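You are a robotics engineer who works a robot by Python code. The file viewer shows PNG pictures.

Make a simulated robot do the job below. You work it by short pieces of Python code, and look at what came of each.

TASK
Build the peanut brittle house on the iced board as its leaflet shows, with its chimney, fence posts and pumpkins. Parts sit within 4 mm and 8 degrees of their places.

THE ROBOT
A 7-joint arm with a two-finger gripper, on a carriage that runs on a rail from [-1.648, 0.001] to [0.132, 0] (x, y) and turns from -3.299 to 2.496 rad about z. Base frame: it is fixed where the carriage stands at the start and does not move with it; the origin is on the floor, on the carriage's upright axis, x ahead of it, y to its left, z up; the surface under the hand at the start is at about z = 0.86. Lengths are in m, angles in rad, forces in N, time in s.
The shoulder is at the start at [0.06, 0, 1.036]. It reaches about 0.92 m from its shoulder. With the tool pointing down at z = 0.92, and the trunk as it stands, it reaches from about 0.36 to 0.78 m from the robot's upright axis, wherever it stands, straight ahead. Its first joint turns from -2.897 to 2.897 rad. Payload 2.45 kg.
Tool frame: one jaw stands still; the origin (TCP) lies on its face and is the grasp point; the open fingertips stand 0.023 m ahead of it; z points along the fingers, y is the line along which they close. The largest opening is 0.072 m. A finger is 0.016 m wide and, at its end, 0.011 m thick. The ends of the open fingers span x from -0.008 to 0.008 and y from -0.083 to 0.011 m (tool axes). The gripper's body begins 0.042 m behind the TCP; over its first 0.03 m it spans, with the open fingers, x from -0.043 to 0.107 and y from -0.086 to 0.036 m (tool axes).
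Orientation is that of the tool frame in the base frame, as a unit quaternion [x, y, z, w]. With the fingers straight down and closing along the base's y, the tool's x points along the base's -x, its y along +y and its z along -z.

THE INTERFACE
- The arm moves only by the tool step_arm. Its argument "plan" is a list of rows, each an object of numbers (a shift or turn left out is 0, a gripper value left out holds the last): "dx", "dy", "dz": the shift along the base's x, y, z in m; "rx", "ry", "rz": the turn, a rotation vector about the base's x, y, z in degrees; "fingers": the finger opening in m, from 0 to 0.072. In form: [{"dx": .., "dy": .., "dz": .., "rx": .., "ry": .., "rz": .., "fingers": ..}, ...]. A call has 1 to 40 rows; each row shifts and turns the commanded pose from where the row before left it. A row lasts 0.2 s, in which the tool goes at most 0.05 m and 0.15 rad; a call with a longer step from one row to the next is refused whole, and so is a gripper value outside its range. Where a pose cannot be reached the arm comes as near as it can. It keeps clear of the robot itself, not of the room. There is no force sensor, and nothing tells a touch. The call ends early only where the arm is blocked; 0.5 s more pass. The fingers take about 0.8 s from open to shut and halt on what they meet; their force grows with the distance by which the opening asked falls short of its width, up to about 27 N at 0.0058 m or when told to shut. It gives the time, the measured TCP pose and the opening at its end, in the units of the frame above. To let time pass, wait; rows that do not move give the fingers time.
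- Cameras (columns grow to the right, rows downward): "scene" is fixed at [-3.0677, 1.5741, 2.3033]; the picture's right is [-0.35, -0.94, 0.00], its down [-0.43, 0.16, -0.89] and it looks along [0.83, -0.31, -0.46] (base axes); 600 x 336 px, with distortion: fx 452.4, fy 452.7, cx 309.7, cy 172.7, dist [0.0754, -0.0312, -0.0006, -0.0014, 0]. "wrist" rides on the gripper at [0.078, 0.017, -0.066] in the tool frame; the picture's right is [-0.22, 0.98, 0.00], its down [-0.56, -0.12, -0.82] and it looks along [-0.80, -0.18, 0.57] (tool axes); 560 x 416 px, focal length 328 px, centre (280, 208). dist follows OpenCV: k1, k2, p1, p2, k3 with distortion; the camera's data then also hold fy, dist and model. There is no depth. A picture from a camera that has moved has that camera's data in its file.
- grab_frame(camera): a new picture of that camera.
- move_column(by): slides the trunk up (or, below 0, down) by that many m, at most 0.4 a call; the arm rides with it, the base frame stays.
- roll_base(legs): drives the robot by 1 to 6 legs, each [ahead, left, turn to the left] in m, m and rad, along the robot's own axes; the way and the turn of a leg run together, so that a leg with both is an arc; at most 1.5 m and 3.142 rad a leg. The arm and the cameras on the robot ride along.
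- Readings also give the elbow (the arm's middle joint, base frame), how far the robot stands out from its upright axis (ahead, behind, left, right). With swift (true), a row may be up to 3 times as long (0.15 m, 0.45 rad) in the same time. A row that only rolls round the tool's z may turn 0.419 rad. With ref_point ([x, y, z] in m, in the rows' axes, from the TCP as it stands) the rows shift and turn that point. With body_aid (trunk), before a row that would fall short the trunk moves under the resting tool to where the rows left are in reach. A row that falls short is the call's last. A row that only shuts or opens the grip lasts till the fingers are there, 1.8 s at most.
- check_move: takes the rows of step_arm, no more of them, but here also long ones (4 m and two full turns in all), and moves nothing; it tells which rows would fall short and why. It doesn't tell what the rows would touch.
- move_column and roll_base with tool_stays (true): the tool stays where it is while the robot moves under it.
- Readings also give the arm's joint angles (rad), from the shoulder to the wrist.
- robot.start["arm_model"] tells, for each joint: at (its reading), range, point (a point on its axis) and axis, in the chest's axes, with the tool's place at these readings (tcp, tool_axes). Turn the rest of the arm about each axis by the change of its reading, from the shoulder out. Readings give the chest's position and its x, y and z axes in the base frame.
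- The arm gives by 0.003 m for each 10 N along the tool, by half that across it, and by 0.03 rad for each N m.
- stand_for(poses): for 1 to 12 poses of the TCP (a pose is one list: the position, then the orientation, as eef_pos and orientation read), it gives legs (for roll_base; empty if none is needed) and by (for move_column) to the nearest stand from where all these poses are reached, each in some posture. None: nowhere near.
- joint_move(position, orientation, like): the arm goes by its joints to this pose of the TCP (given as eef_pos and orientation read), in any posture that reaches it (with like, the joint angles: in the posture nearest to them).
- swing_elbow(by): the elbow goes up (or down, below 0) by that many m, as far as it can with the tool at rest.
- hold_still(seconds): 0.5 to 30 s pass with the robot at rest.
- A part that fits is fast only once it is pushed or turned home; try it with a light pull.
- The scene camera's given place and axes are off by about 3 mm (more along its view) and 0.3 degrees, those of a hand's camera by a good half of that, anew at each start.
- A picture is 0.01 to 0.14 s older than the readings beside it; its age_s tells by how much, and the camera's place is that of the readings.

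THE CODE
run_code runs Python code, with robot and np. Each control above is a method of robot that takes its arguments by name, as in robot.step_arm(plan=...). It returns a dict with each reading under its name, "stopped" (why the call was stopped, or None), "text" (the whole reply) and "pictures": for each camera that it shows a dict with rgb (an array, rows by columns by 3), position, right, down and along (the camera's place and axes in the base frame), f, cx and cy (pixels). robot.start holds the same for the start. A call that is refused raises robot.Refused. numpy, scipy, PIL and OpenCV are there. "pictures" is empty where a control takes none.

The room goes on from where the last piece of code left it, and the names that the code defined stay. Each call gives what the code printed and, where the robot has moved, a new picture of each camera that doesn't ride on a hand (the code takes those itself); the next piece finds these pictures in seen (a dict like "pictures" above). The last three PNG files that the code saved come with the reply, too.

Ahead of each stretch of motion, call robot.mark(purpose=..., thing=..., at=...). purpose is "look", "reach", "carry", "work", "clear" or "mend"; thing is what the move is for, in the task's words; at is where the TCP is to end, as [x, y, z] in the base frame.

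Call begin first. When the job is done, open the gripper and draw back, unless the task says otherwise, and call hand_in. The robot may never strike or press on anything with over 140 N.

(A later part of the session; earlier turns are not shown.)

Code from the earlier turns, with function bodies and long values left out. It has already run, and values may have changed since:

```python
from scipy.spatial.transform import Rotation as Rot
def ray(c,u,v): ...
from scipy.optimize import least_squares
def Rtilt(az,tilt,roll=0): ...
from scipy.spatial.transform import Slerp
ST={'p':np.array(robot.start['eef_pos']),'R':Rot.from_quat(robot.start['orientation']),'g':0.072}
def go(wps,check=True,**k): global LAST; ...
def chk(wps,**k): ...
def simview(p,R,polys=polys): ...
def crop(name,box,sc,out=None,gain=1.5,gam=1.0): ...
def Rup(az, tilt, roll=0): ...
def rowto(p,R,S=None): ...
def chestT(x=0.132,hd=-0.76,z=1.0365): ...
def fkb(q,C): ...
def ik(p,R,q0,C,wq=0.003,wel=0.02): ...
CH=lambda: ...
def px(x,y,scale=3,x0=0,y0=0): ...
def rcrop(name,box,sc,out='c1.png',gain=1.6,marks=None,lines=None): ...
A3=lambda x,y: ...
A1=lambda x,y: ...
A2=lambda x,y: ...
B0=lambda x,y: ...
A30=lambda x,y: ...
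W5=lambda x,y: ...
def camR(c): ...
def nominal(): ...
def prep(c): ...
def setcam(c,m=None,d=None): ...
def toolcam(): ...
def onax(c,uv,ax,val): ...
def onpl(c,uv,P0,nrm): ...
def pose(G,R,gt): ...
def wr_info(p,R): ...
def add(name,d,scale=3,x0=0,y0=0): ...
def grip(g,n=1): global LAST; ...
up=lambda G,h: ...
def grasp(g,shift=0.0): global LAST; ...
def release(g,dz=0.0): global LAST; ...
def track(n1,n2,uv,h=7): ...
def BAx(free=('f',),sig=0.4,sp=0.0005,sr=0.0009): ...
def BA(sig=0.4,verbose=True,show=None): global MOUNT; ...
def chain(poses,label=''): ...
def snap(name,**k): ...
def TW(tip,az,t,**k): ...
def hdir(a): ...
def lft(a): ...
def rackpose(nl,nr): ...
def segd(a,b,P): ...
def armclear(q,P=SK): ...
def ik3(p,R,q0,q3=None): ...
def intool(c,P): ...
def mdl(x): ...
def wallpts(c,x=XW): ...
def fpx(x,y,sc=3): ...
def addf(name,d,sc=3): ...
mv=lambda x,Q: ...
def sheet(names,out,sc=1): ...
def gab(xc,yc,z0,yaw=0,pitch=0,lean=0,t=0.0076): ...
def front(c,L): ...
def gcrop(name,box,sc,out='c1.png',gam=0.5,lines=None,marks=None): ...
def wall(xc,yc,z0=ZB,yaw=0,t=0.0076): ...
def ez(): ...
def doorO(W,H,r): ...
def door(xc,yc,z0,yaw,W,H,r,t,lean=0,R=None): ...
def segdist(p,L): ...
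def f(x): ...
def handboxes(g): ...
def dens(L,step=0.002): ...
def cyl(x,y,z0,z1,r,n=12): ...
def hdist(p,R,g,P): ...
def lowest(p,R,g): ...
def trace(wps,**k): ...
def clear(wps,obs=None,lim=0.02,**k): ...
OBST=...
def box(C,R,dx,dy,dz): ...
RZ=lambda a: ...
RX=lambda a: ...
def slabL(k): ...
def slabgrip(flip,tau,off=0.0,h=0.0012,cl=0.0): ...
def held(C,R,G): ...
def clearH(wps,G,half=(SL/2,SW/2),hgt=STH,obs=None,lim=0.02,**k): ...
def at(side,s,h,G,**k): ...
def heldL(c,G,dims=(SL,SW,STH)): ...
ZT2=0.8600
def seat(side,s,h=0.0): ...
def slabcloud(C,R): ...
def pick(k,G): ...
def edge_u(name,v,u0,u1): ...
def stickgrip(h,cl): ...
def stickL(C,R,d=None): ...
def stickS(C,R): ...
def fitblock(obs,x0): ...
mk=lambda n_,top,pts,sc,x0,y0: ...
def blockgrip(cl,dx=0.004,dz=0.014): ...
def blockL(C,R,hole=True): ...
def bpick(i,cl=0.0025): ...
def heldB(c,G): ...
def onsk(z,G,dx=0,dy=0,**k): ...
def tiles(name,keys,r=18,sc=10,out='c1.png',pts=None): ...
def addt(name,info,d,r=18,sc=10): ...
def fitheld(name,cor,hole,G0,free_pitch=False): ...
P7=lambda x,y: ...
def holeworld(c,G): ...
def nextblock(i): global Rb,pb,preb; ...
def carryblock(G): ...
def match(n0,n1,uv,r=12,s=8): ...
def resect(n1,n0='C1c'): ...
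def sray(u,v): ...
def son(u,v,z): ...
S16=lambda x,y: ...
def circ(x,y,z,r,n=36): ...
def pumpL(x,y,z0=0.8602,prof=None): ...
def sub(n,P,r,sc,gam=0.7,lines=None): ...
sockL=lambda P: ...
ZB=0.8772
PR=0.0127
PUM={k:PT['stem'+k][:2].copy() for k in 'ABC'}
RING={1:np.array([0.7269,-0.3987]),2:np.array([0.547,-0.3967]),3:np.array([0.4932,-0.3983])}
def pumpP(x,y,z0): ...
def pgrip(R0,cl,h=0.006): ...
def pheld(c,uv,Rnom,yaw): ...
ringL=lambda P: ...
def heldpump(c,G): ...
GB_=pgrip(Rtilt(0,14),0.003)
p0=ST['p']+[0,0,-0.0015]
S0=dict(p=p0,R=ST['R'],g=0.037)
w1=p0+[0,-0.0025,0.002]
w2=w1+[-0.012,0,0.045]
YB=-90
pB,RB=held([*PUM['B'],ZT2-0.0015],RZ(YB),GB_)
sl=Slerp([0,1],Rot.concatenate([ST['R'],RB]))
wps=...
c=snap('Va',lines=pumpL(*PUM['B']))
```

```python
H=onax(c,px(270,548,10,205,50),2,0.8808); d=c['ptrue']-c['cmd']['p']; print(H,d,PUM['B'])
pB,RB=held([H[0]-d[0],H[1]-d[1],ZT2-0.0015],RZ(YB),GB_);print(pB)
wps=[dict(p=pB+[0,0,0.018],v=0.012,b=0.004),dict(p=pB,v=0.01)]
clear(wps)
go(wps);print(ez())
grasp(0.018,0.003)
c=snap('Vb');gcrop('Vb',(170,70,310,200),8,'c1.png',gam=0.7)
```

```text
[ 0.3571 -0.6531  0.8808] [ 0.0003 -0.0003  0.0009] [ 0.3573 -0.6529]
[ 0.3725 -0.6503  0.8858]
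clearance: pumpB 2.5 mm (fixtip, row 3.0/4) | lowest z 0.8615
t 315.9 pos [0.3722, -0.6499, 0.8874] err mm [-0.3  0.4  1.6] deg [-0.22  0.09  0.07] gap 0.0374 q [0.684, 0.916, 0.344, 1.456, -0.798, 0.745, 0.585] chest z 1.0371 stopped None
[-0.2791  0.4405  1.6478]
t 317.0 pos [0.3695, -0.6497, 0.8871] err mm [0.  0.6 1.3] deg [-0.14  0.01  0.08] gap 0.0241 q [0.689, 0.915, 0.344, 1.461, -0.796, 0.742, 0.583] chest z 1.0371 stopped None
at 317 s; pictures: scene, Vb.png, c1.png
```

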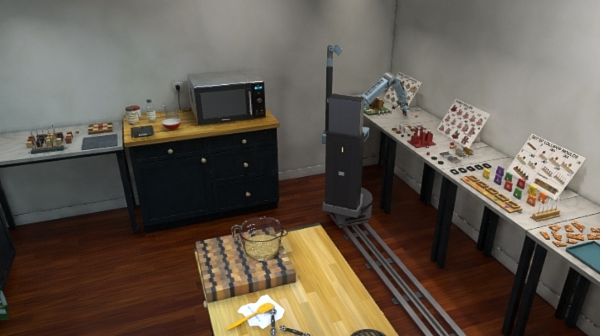

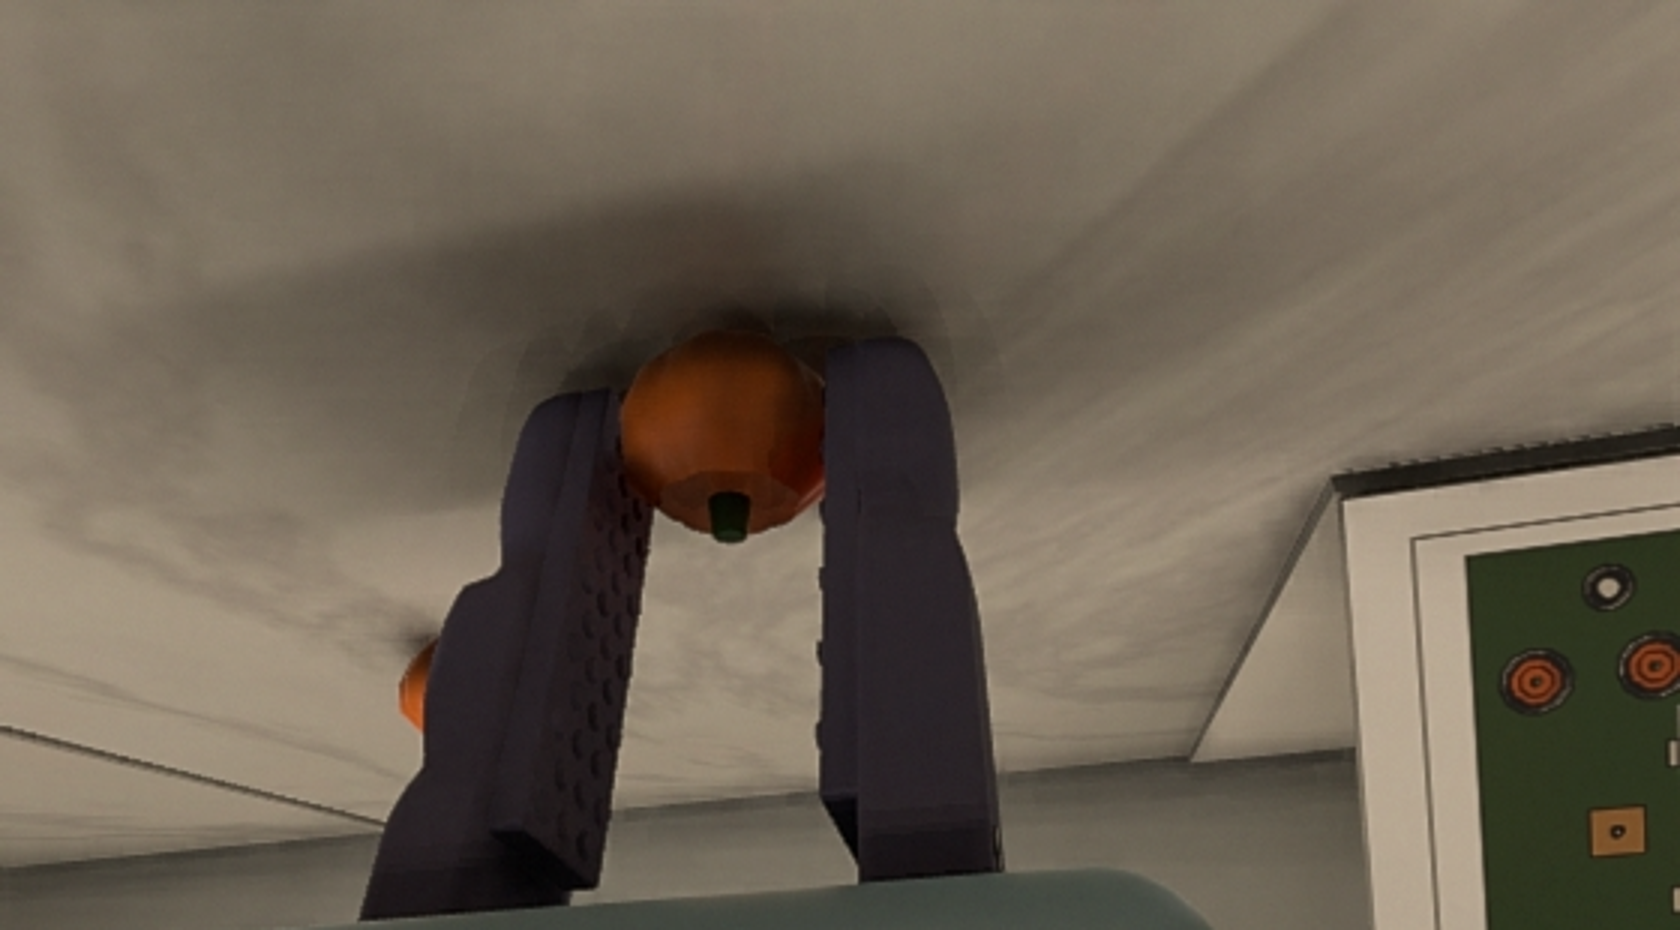

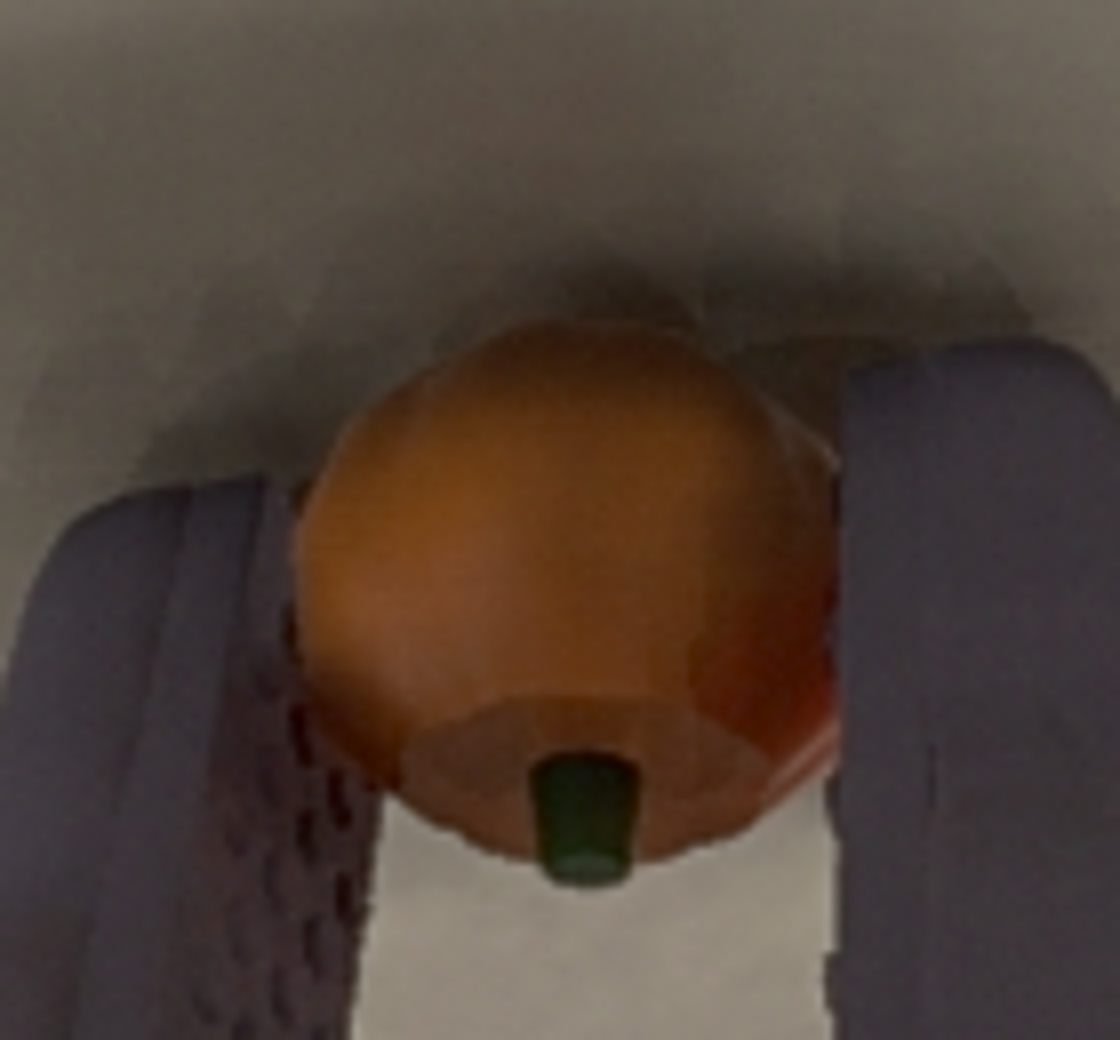

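```python
def pheld2(c,uv,Rnom,xy):
    # stem top on the ray, nearest to its known place (xy from the view before, z of the stem)
    o=np.array(c['position']);dd=ray(c,*uv);dd=dd/np.linalg.norm(dd);X=np.r_[xy,0.8808];H=o+dd*((X-o)@dd);print('miss',H-X)
    foot=H-[0,0,0.0206];t=intool(c,foot);print('foot in tool',t,'centre',intool(c,foot+[0,0,0.009]))
    return (-Rnom.apply(t),Rnom)
GBp=pheld2(c,px(585,868,8,170,70),GB_[1],H[:2]);print(GBp[0],GB_[0])
print('lowest finger corner over foot',lowest(GBp[0],GBp[1],0.024))
OBST.pop('pumpB')
pR,RR=held([*RING[1],ZB],RZ(-102),GBp)
wps=[dict(p=ST['p']+[0.005,0.01,0.06],v=0.03,b=0.03),dict(p=[0.44,-0.43,0.965],b=0.06),dict(p=[0.54,-0.365,0.962],b=0.05),dict(p=pR+[-0.005,0.022,0.05],R=RR,b=0.025),dict(p=pR+[0,0.002,0.014],v=0.015)]
clear(wps,v=0.04);clearH(wps,GBp,half=(PR,PR),hgt=0.021,v=0.04);chk(wps+[dict(p=pR)],v=0.04)
clear([dict(p=pR)],start=dict(p=wps[-1]['p'],R=RR,g=0.024));print(pR)
```

```text
miss [-0.0003 -0.      0.0002]
foot in tool [ 0.0028 -0.0127  0.0266] centre [ 0.0006 -0.0127  0.0179]
[-0.0037  0.0127  0.0265] [-0.0025  0.0157  0.0273]
lowest finger corner over foot 0.002272859306814763
clearance: board 18.2 mm (fixtip, row 20.0/20); ring1 13.2 mm (movtip, row 20.0/20) | lowest z 0.8615
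held part clearance: ring1 10.9 mm (row 20.0/20)
20 rows
every row is in reach
clearance: board 8.1 mm (fixtip, row 2.0/2); slab1 19.3 mm (body, row 2.0/2); ring1 -0.5 mm (movtip, row 2.0/2) | lowest z 0.8795
[ 0.7401 -0.3977  0.9037]
at 317 s; pictures: scene
```

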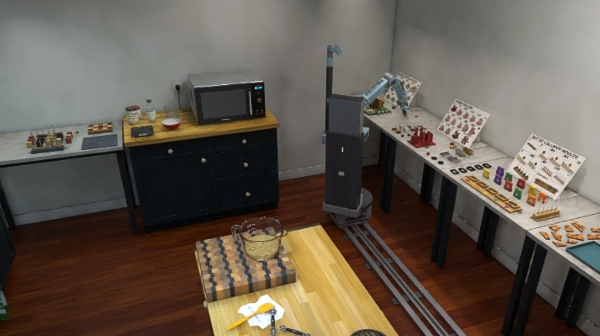

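```python
robot.mark(purpose='carry',thing='second pumpkin',at=[float(v) for v in pR])
go(wps,v=0.04)
c=snap('Vc',lines=ringL(RING[1]));print(heldpump(c,GBp),c['ptrue']-c['cmd']['p'])
gcrop('Vc',(170,50,310,190),8,'c1.png',gam=0.7)
```

```text
t 321.4 pos [0.7397, -0.3943, 0.9201] err mm [-0.4  1.4  2.4] deg [0.04 0.08 0.05] gap 0.0237 q [-0.122, 0.993, 0.278, 1.143, -0.885, 1.208, 1.255] chest z 1.0374 stopped None
[ 0.727  -0.3964  0.8929] [0.0002 0.0004 0.0017]
at 321 s; pictures: scene, Vc.png, c1.png
```

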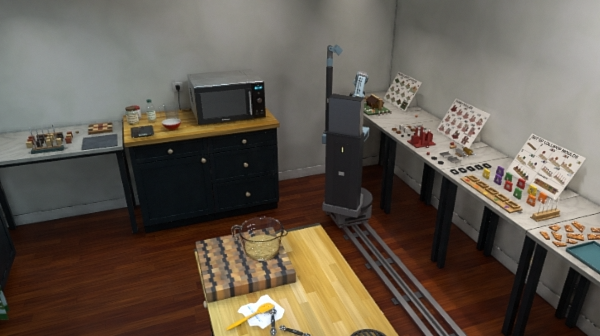

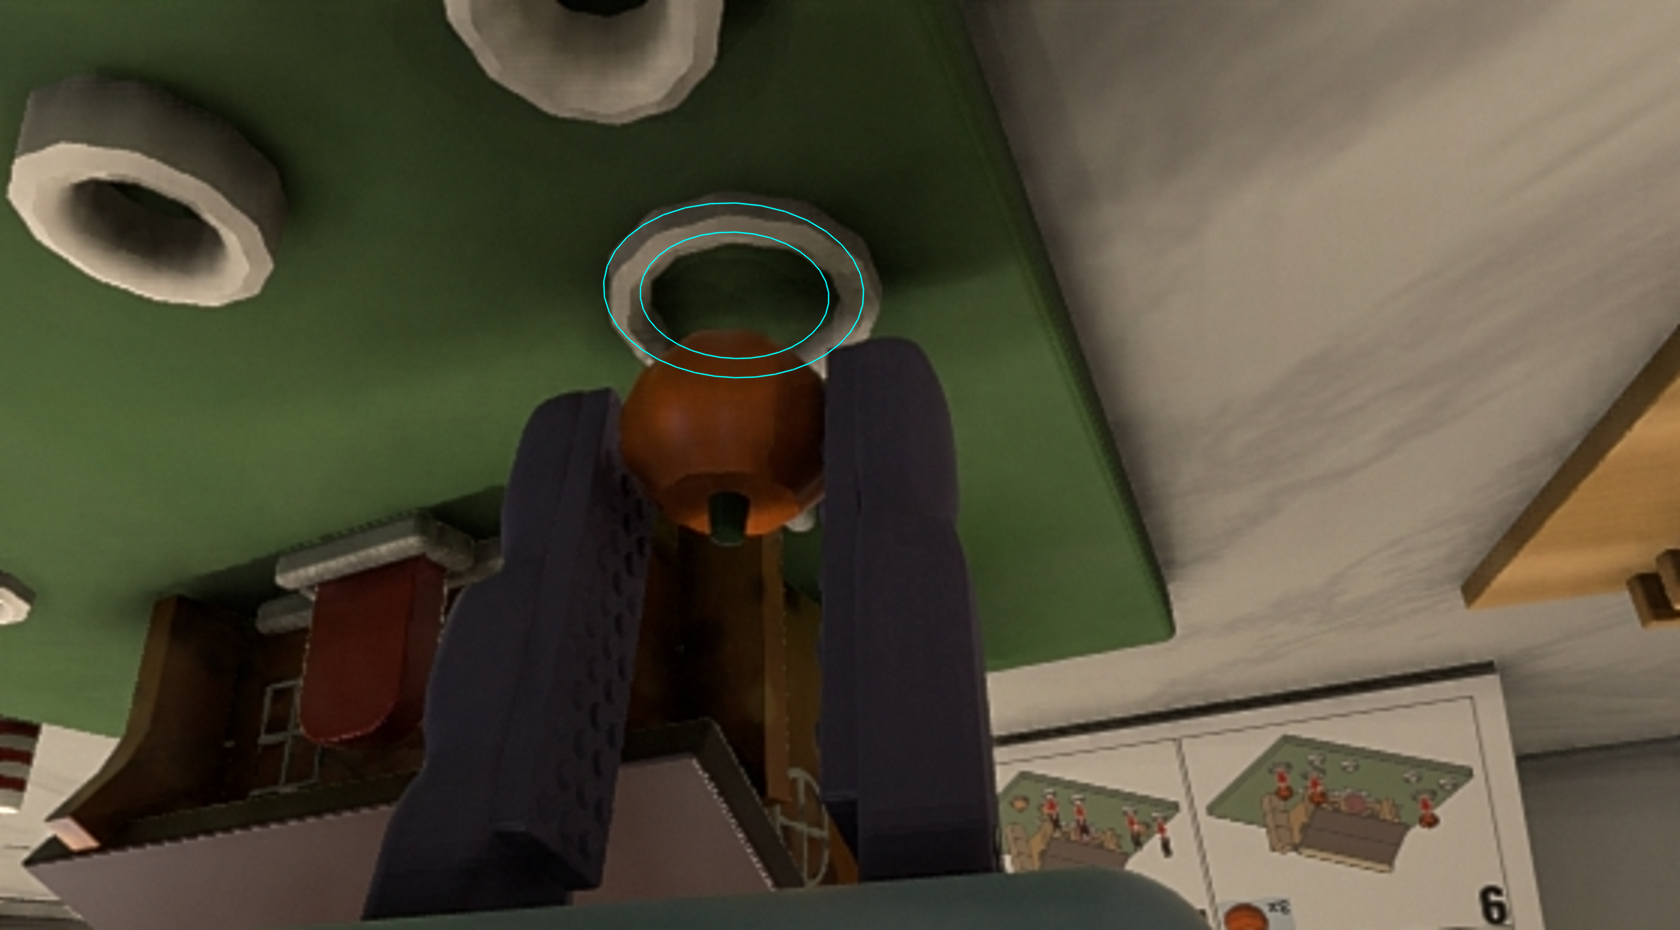

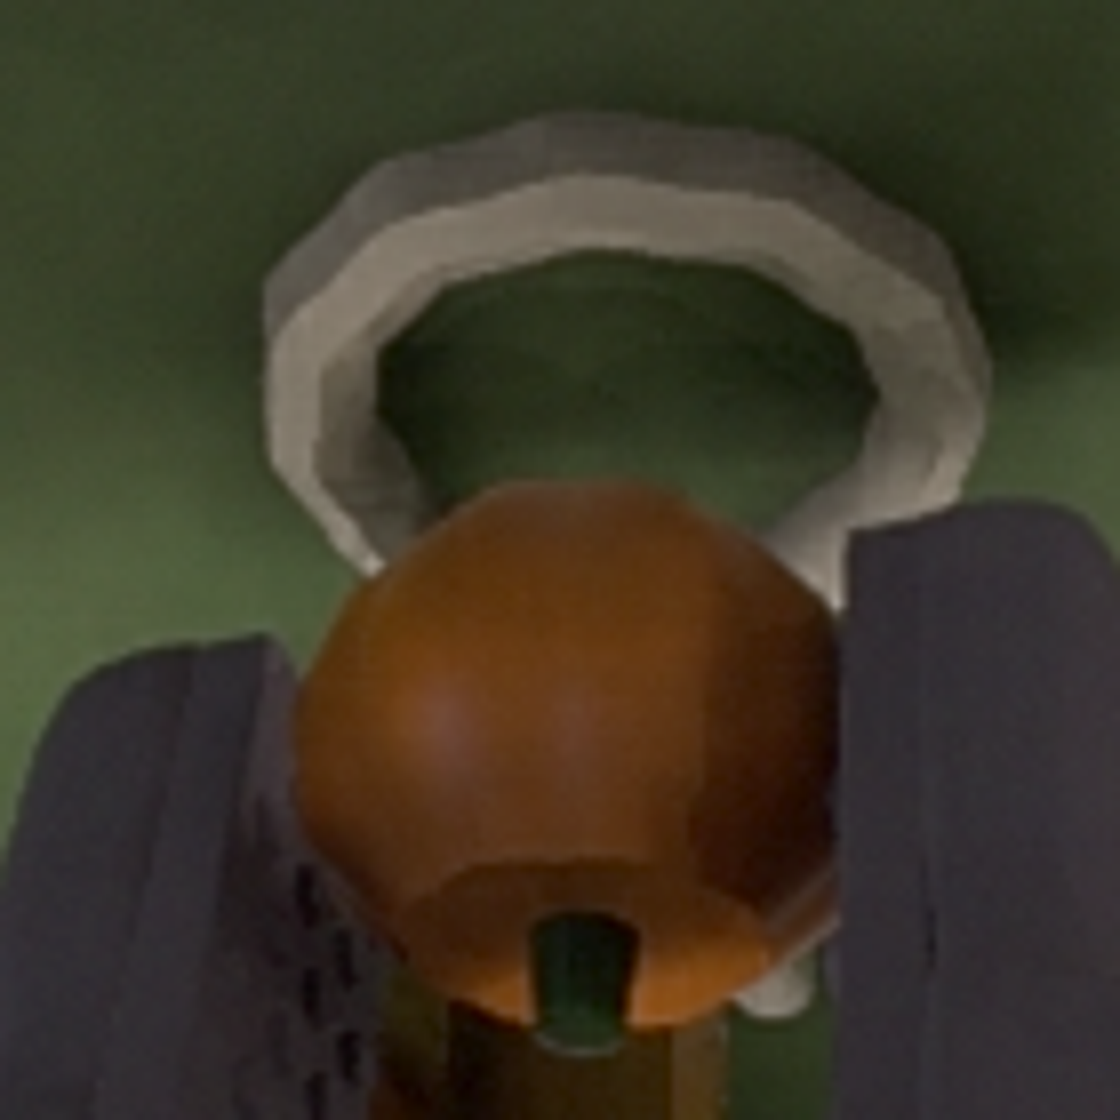

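```python
def fitcirc(c,uvs,z,r0=None):
    Q=np.array([onax(c,uv,2,z)[:2] for uv in uvs])
    r=least_squares(lambda x:np.linalg.norm(Q-x[:2],axis=1)-(x[2] if r0 is None else r0),np.r_[Q.mean(0),0.015]);return r.x,(r.fun*1000).round(1)
U=[px(x,y,8,170,50) for x,y in ((272,460),(272,355),(375,238),(590,175),(800,203),(940,297),(985,420),(958,495),(350,560))]
for z in (0.8795,0.8805,0.8815): print(z,fitcirc(c,U,z))
```

```text
0.8795 (array([ 0.7267, -0.4017,  0.0172]), array([ 0.1, -0. , -0.2, -0.1,  0.2,  0.2,  0.1, -0.3,  0.1]))
0.8805 (array([ 0.7273, -0.4006,  0.017 ]), array([ 0.1, -0. , -0.2, -0.1,  0.2,  0.2,  0.1, -0.3,  0.1]))
0.8815 (array([ 0.7279, -0.3995,  0.0168]), array([ 0.1, -0. , -0.2, -0.1,  0.2,  0.2,  0.1, -0.3,  0.1]))
at 321 s; pictures: none, as the robot has not moved
```

```python
p0=ST['p'].copy()
go([dict(p=p0+[0.0004,-0.0034,-0.007],v=0.007,b=0.003),dict(p=p0+[0.0004,-0.0034,-0.0142],v=0.006)]);print(ez())
c=snap('Vd',lines=ringL(RING[1]));print(heldpump(c,GBp),c['ptrue']-c['cmd']['p'])
gcrop('Vd',(170,50,310,190),8,'c1.png',gam=0.7)
```

```text
t 322.3 pos [0.7402, -0.3975, 0.9066] err mm [-0.3  1.6  3.1] deg [-0.12  0.1   0.05] gap 0.0237 q [-0.12, 1.014, 0.272, 1.138, -0.883, 1.185, 1.265] chest z 1.0375 stopped None
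[-0.3071  1.6085  3.075 ]
[ 0.7269 -0.3988  0.8802] [-0.0004  0.0013  0.0032]
at 322 s; pictures: scene, Vd.png, c1.png
```

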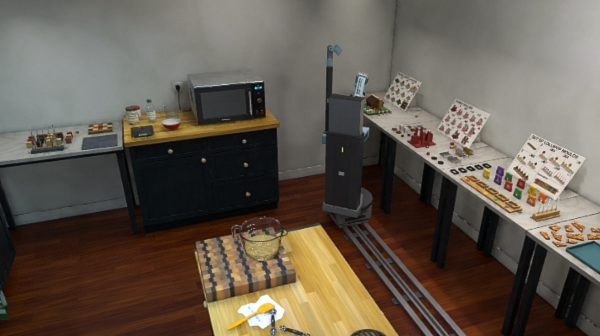

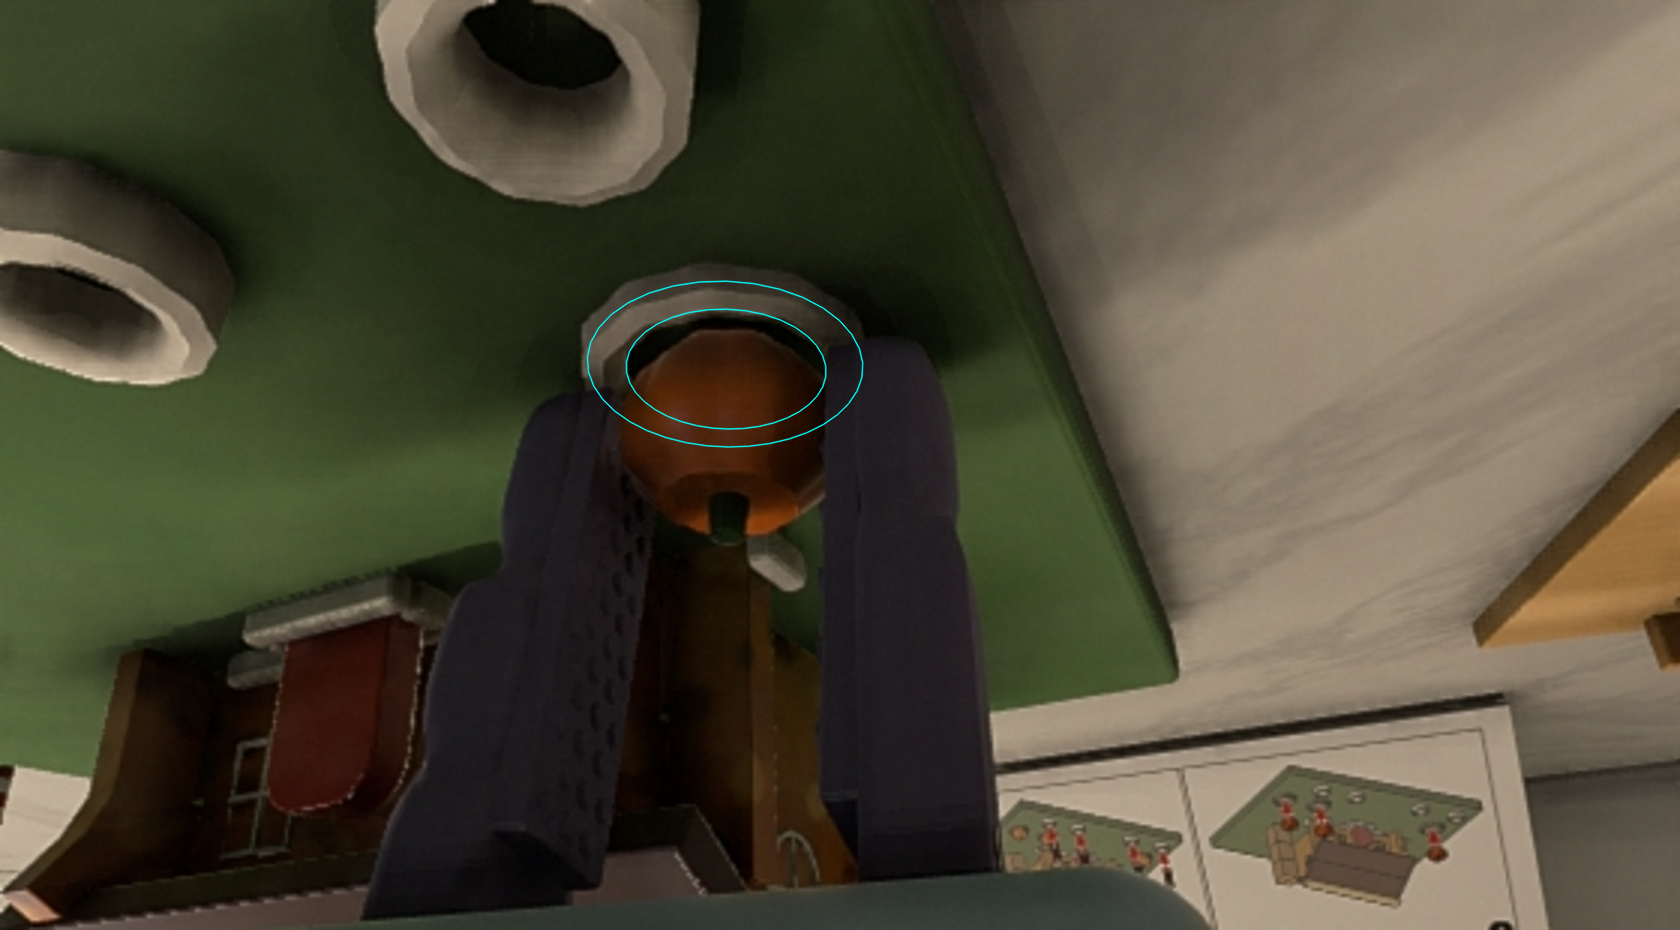

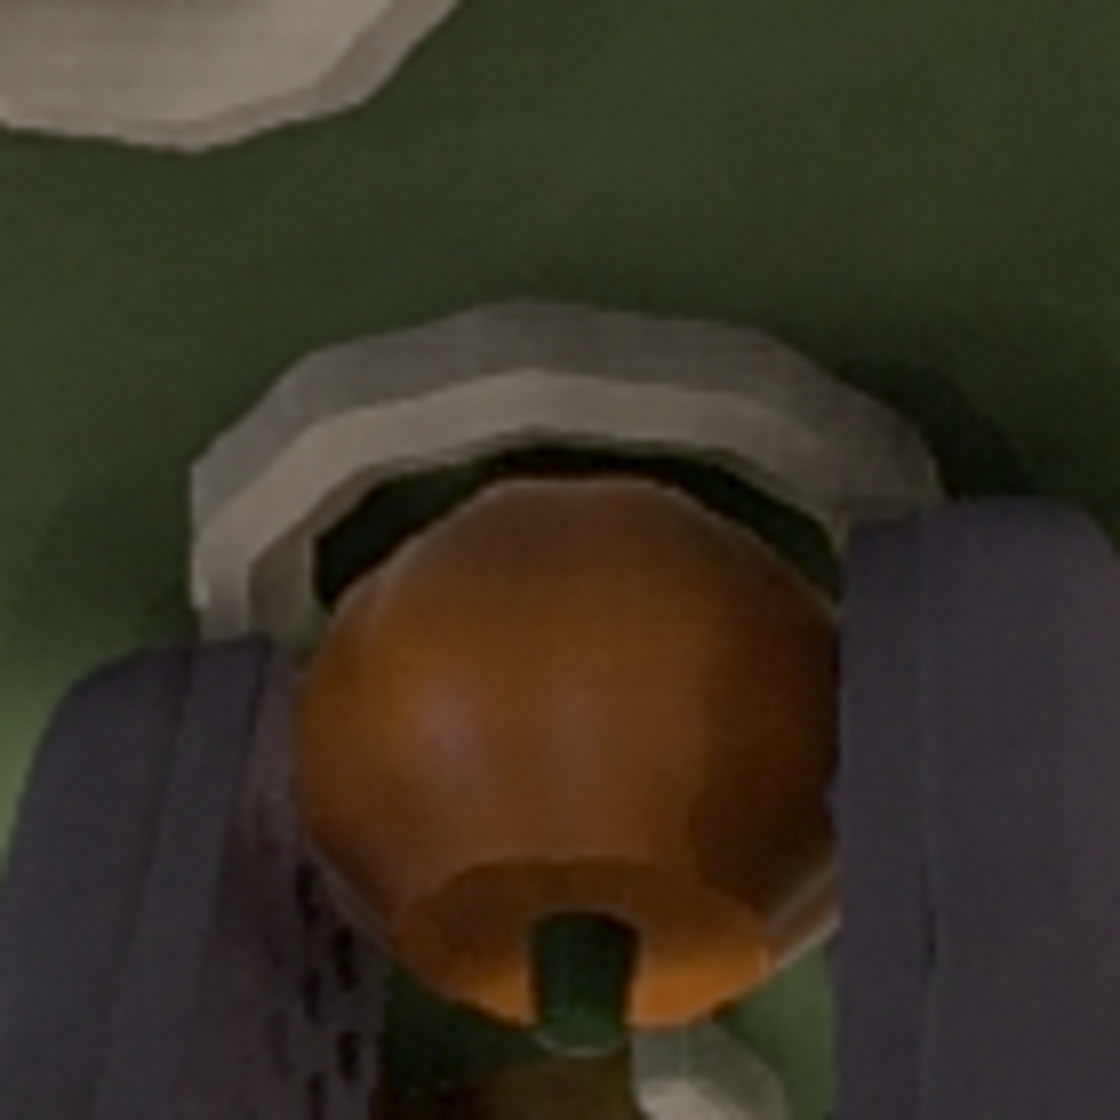

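```python
OBST['pumpR1']=pumpP(*RING[1],ZB)
YC=-90
pC,RC=held([*PUM['C'],ZT2-0.0015],RZ(YC),GB_);print(pC)
p0=ST['p']+[0,0,-0.0005];S0=dict(p=p0,R=ST['R'],g=0.037)
w1=p0+ST['R'].apply([0,0.0025,0])+[0,0,0.003];w2=w1+[0.0,0.016,0.05]
wps=[dict(p=w1,v=0.006,b=0.002),dict(p=w2,v=0.025,b=0.02),dict(p=[0.54,-0.365,0.965],R=RC,b=0.05),dict(p=[0.43,-0.43,0.965],b=0.06),dict(p=pC+[0.005,0.02,0.065],b=0.03),dict(p=pC+[0,0,0.03],v=0.02)]
clear(wps,start=S0,v=0.045);clear([dict(p=pC)],start=dict(p=wps[-1]['p'],R=RC,g=0.037))
r=chk(wps+[dict(p=pC)],v=0.045)
```

```text
[ 0.2937 -0.7254  0.8858]
clearance: board 7.6 mm (fixtip, row 0.3/20); slab1 17.9 mm (body, row 0.0/20); pumpC 16.9 mm (fixtip, row 20.0/20); ring1 -1.1 mm (fixtip, row 0.0/20); pumpR1 0.9 mm (fixtip, row 0.0/20) | lowest z 0.8788
clearance: pumpC 3.0 mm (fixtip, row 2.3/3) | lowest z 0.8615
22 rows
every row is in reach
at 322 s; pictures: scene
```

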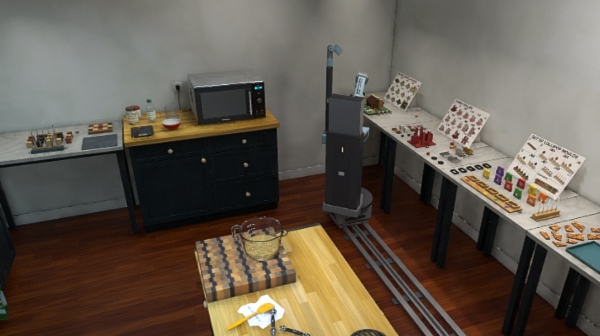

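```python
robot.mark(purpose='clear',thing='second pumpkin',at=[float(v) for v in w2])
release(0.037,-0.0005)
c=snap('Ve',save=False);gcrop('Ve',(150,50,310,190),6,'c2.png',gam=0.7)
robot.mark(purpose='reach',thing='third pumpkin',at=[float(v) for v in pC])
go(wps,v=0.045)
c=snap('Wa',lines=pumpL(*PUM['C']))
gcrop('Wa',(185,30,285,130),10,'c1.png',gam=0.7)
```

```text
t 323.2 pos [0.7404, -0.397, 0.9071] err mm [-0.1  2.1  4.1] deg [-0.06 -0.13  0.24] gap 0.0369 q [-0.122, 1.014, 0.272, 1.138, -0.881, 1.182, 1.269] chest z 1.0374 stopped None
t 327.7 pos [0.2929, -0.7244, 0.9175] err mm [-0.8  1.   1.7] deg [ 0.19 -0.16  0.02] gap 0.0369 q [0.836, 1.007, 0.414, 1.166, -0.792, 0.967, 0.248] chest z 1.0376 stopped None
at 328 s; pictures: scene, c2.png, Wa.png, c1.png
```

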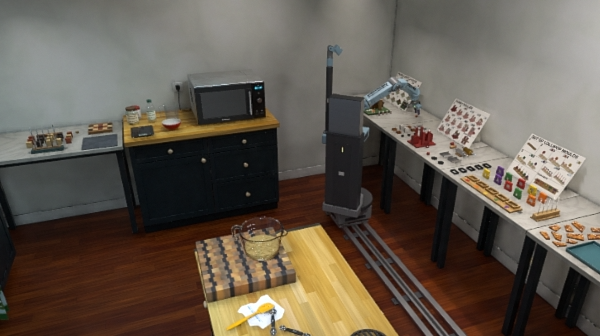

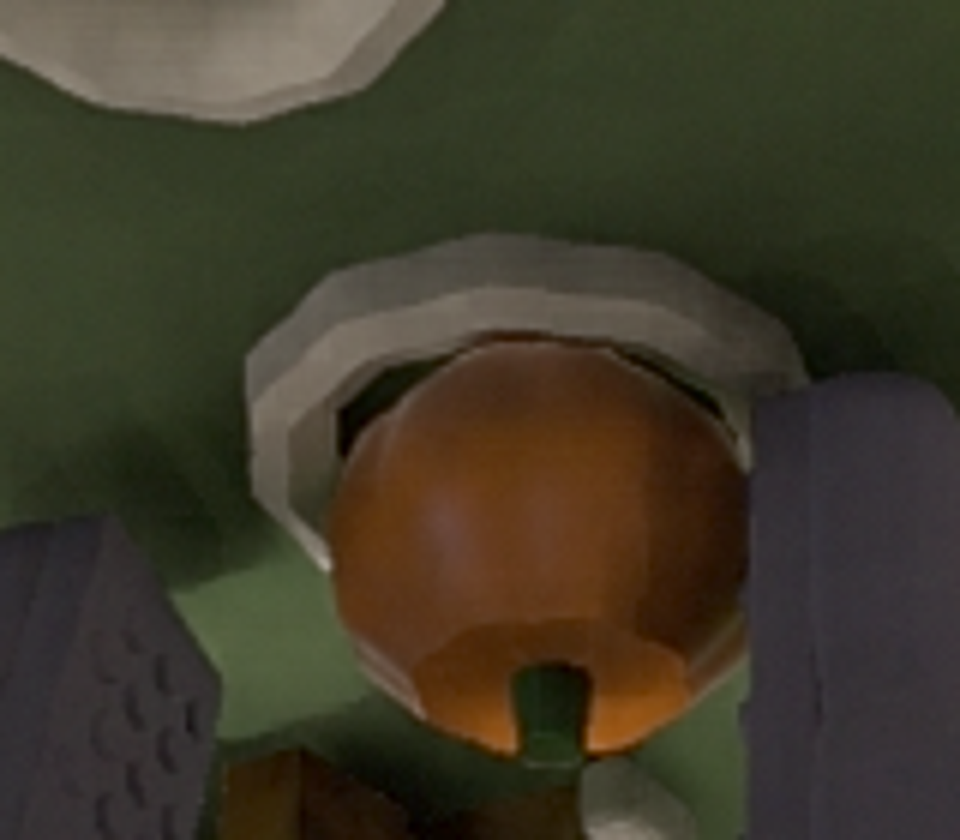

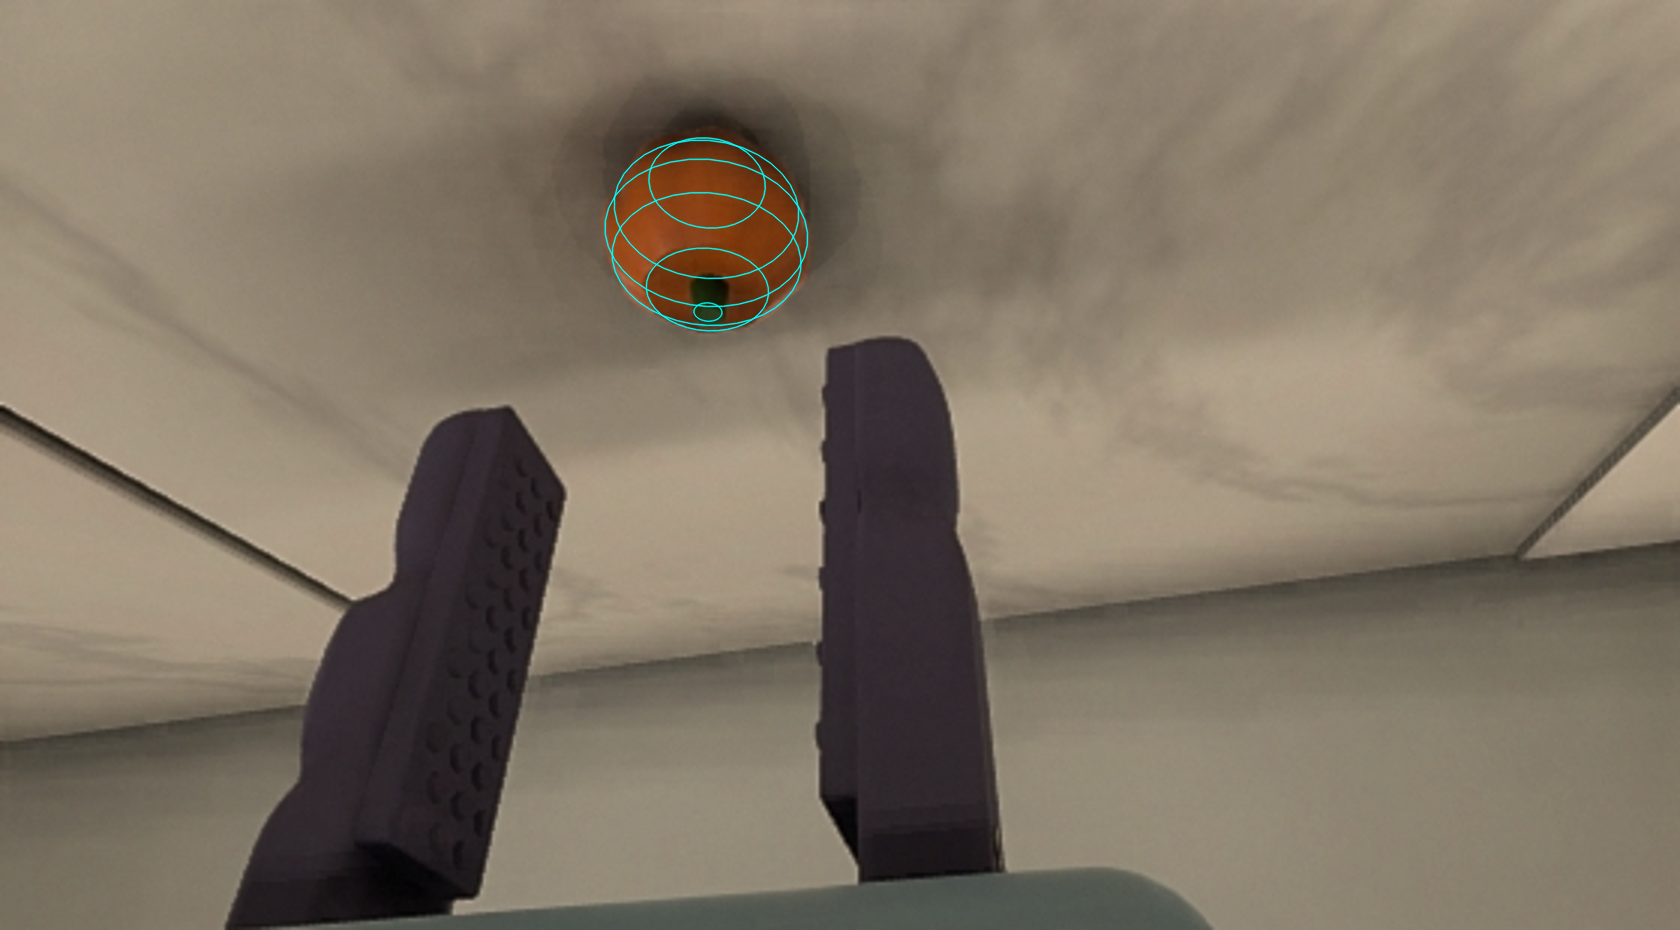

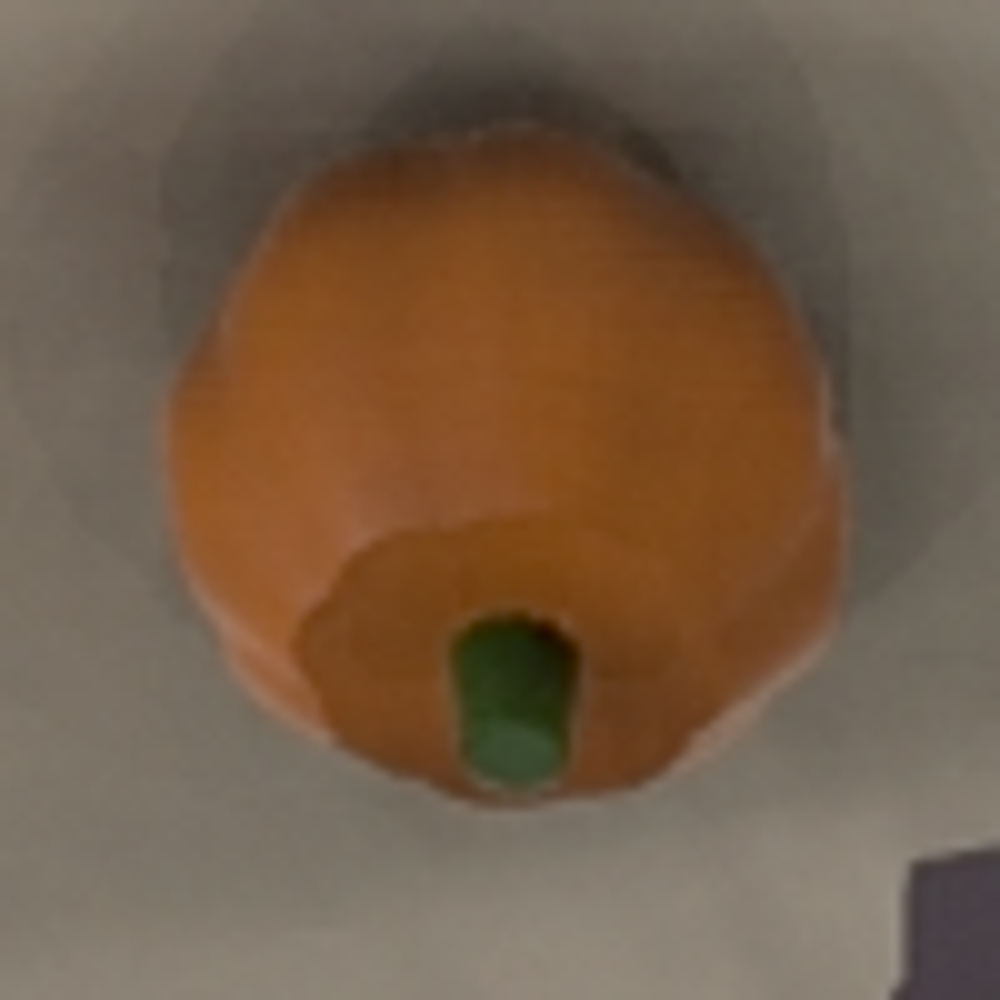

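```python
H=onax(c,px(515,752,10,185,30),2,0.8808); d=c['ptrue']-c['cmd']['p']; print(H,d,PUM['C'])
pC,RC=held([H[0]-d[0],H[1]-d[1],ZT2-0.001],RZ(YC),GB_);print(pC)
wps=[dict(p=pC+[0,0,0.018],v=0.012,b=0.004),dict(p=pC,v=0.01)]
clear(wps)
go(wps);print(ez())
grasp(0.018,0.003)
c=snap('Wb');gcrop('Wb',(170,70,310,200),8,'c1.png',gam=0.7)
```

```text
[ 0.2781 -0.7283  0.8808] [-0.0008  0.0006  0.0013] [ 0.278  -0.7279]
[ 0.2947 -0.7263  0.8863]
clearance: pumpC 3.9 mm (fixtip, row 3.0/4) | lowest z 0.8620
t 328.8 pos [0.2942, -0.7241, 0.8869] err mm [-0.5  2.2  0.6] deg [ 0.02 -0.15  0.1 ] gap 0.0369 q [0.827, 1.047, 0.396, 1.171, -0.791, 0.911, 0.279] chest z 1.0375 stopped None
[-0.4521  2.2368  0.6478]
t 330.0 pos [0.2913, -0.7261, 0.8878] err mm [-0.4  0.2  1.5] deg [ 0.02 -0.15  0.1 ] gap 0.0236 q [0.831, 1.045, 0.396, 1.175, -0.789, 0.908, 0.278] chest z 1.0375 stopped None
at 330 s; pictures: scene, Wb.png, c1.png
```

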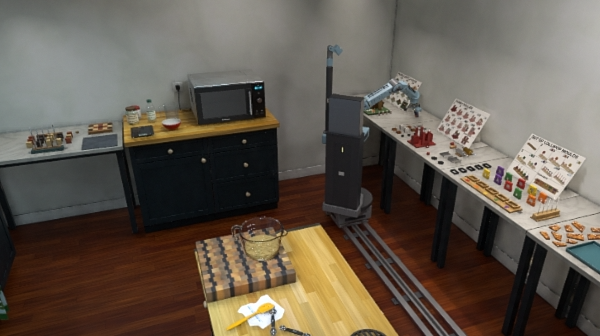

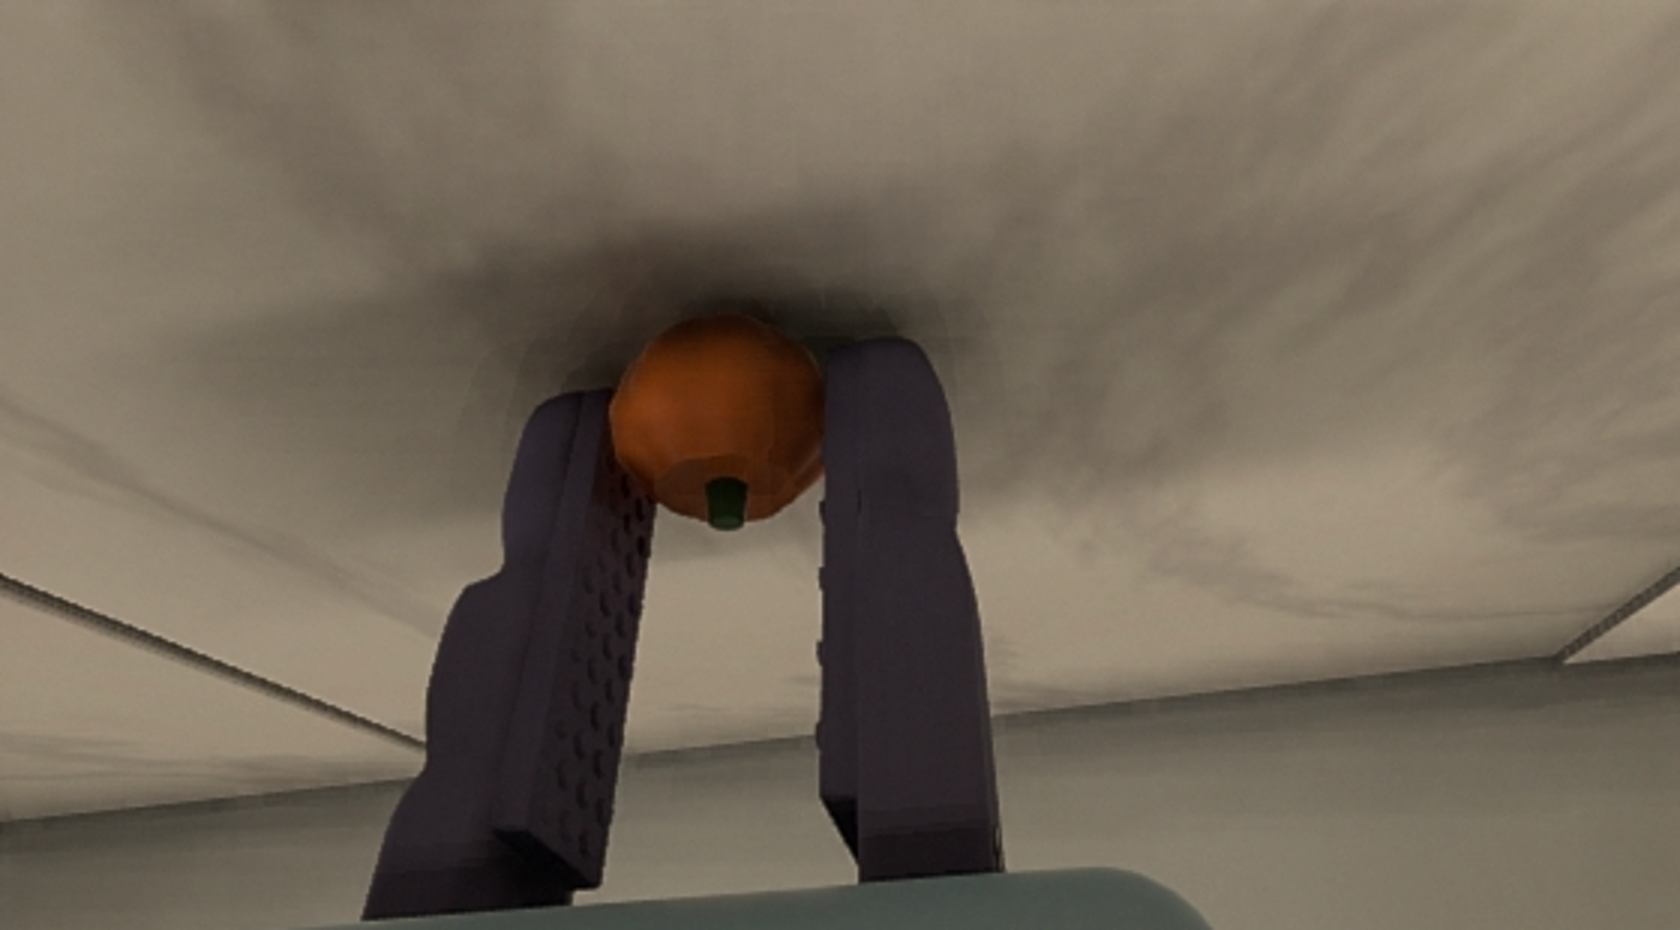

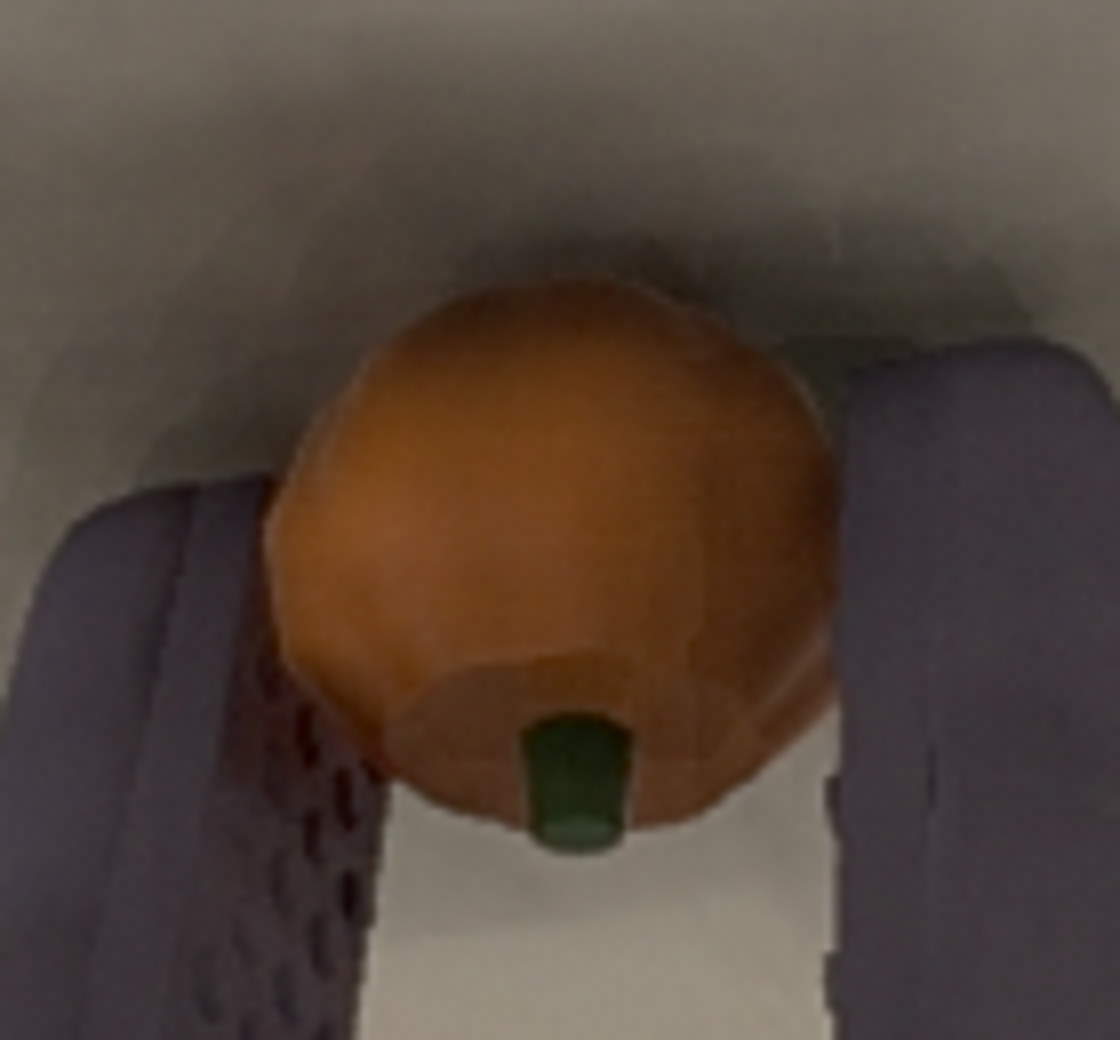

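```python
GCp=pheld2(c,px(578,836,8,170,70),GB_[1],H[:2]);print(GCp[0],GB_[0])
print('lowest finger corner over foot',lowest(GCp[0],GCp[1],0.024))
OBST.pop('pumpC')
pR,RR=held([*RING[2],ZB],RZ(-86),GCp)
wps=[dict(p=ST['p']+[0.008,0.015,0.06],v=0.025,b=0.03),dict(p=[0.45,-0.41,0.962],R=RR,b=0.06),dict(p=pR+[-0.008,0.022,0.05],b=0.025),dict(p=pR+[0,0.001,0.014],v=0.015)]
clear(wps,v=0.04);clearH(wps,GCp,half=(PR,PR),hgt=0.021,v=0.04);chk(wps+[dict(p=pR)],v=0.04)
clear([dict(p=pR)],start=dict(p=wps[-1]['p'],R=RR,g=0.031));print(pR)
```

```text
miss [ 0.0008 -0.0004  0.0003]
foot in tool [ 0.0043 -0.0126  0.0271] centre [ 0.0021 -0.0126  0.0184]
[-0.0024  0.0126  0.0273] [-0.0025  0.0157  0.0273]
lowest finger corner over foot 0.0030733081476731414
clearance: gables 15.5 mm (fix, row 18.0/18); ring2 14.0 mm (movtip, row 18.0/18) | lowest z 0.8620
held part clearance: gables 18.2 mm (row 17.7/18); sockets 19.4 mm (row 17.3/18); ring2 10.9 mm (row 18.0/18)
19 rows
every row is in reach
clearance: gables 15.5 mm (fix, row 0.0/2); slab1 18.7 mm (body, row 2.0/2); ring2 0.4 mm (fixtip, row 2.0/2); ring3 7.9 mm (movtip, row 2.0/2); pumpR3 10.2 mm (movtip, row 2.0/2) | lowest z 0.8803
[ 0.5594 -0.3934  0.9045]
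at 330 s; pictures: scene
```

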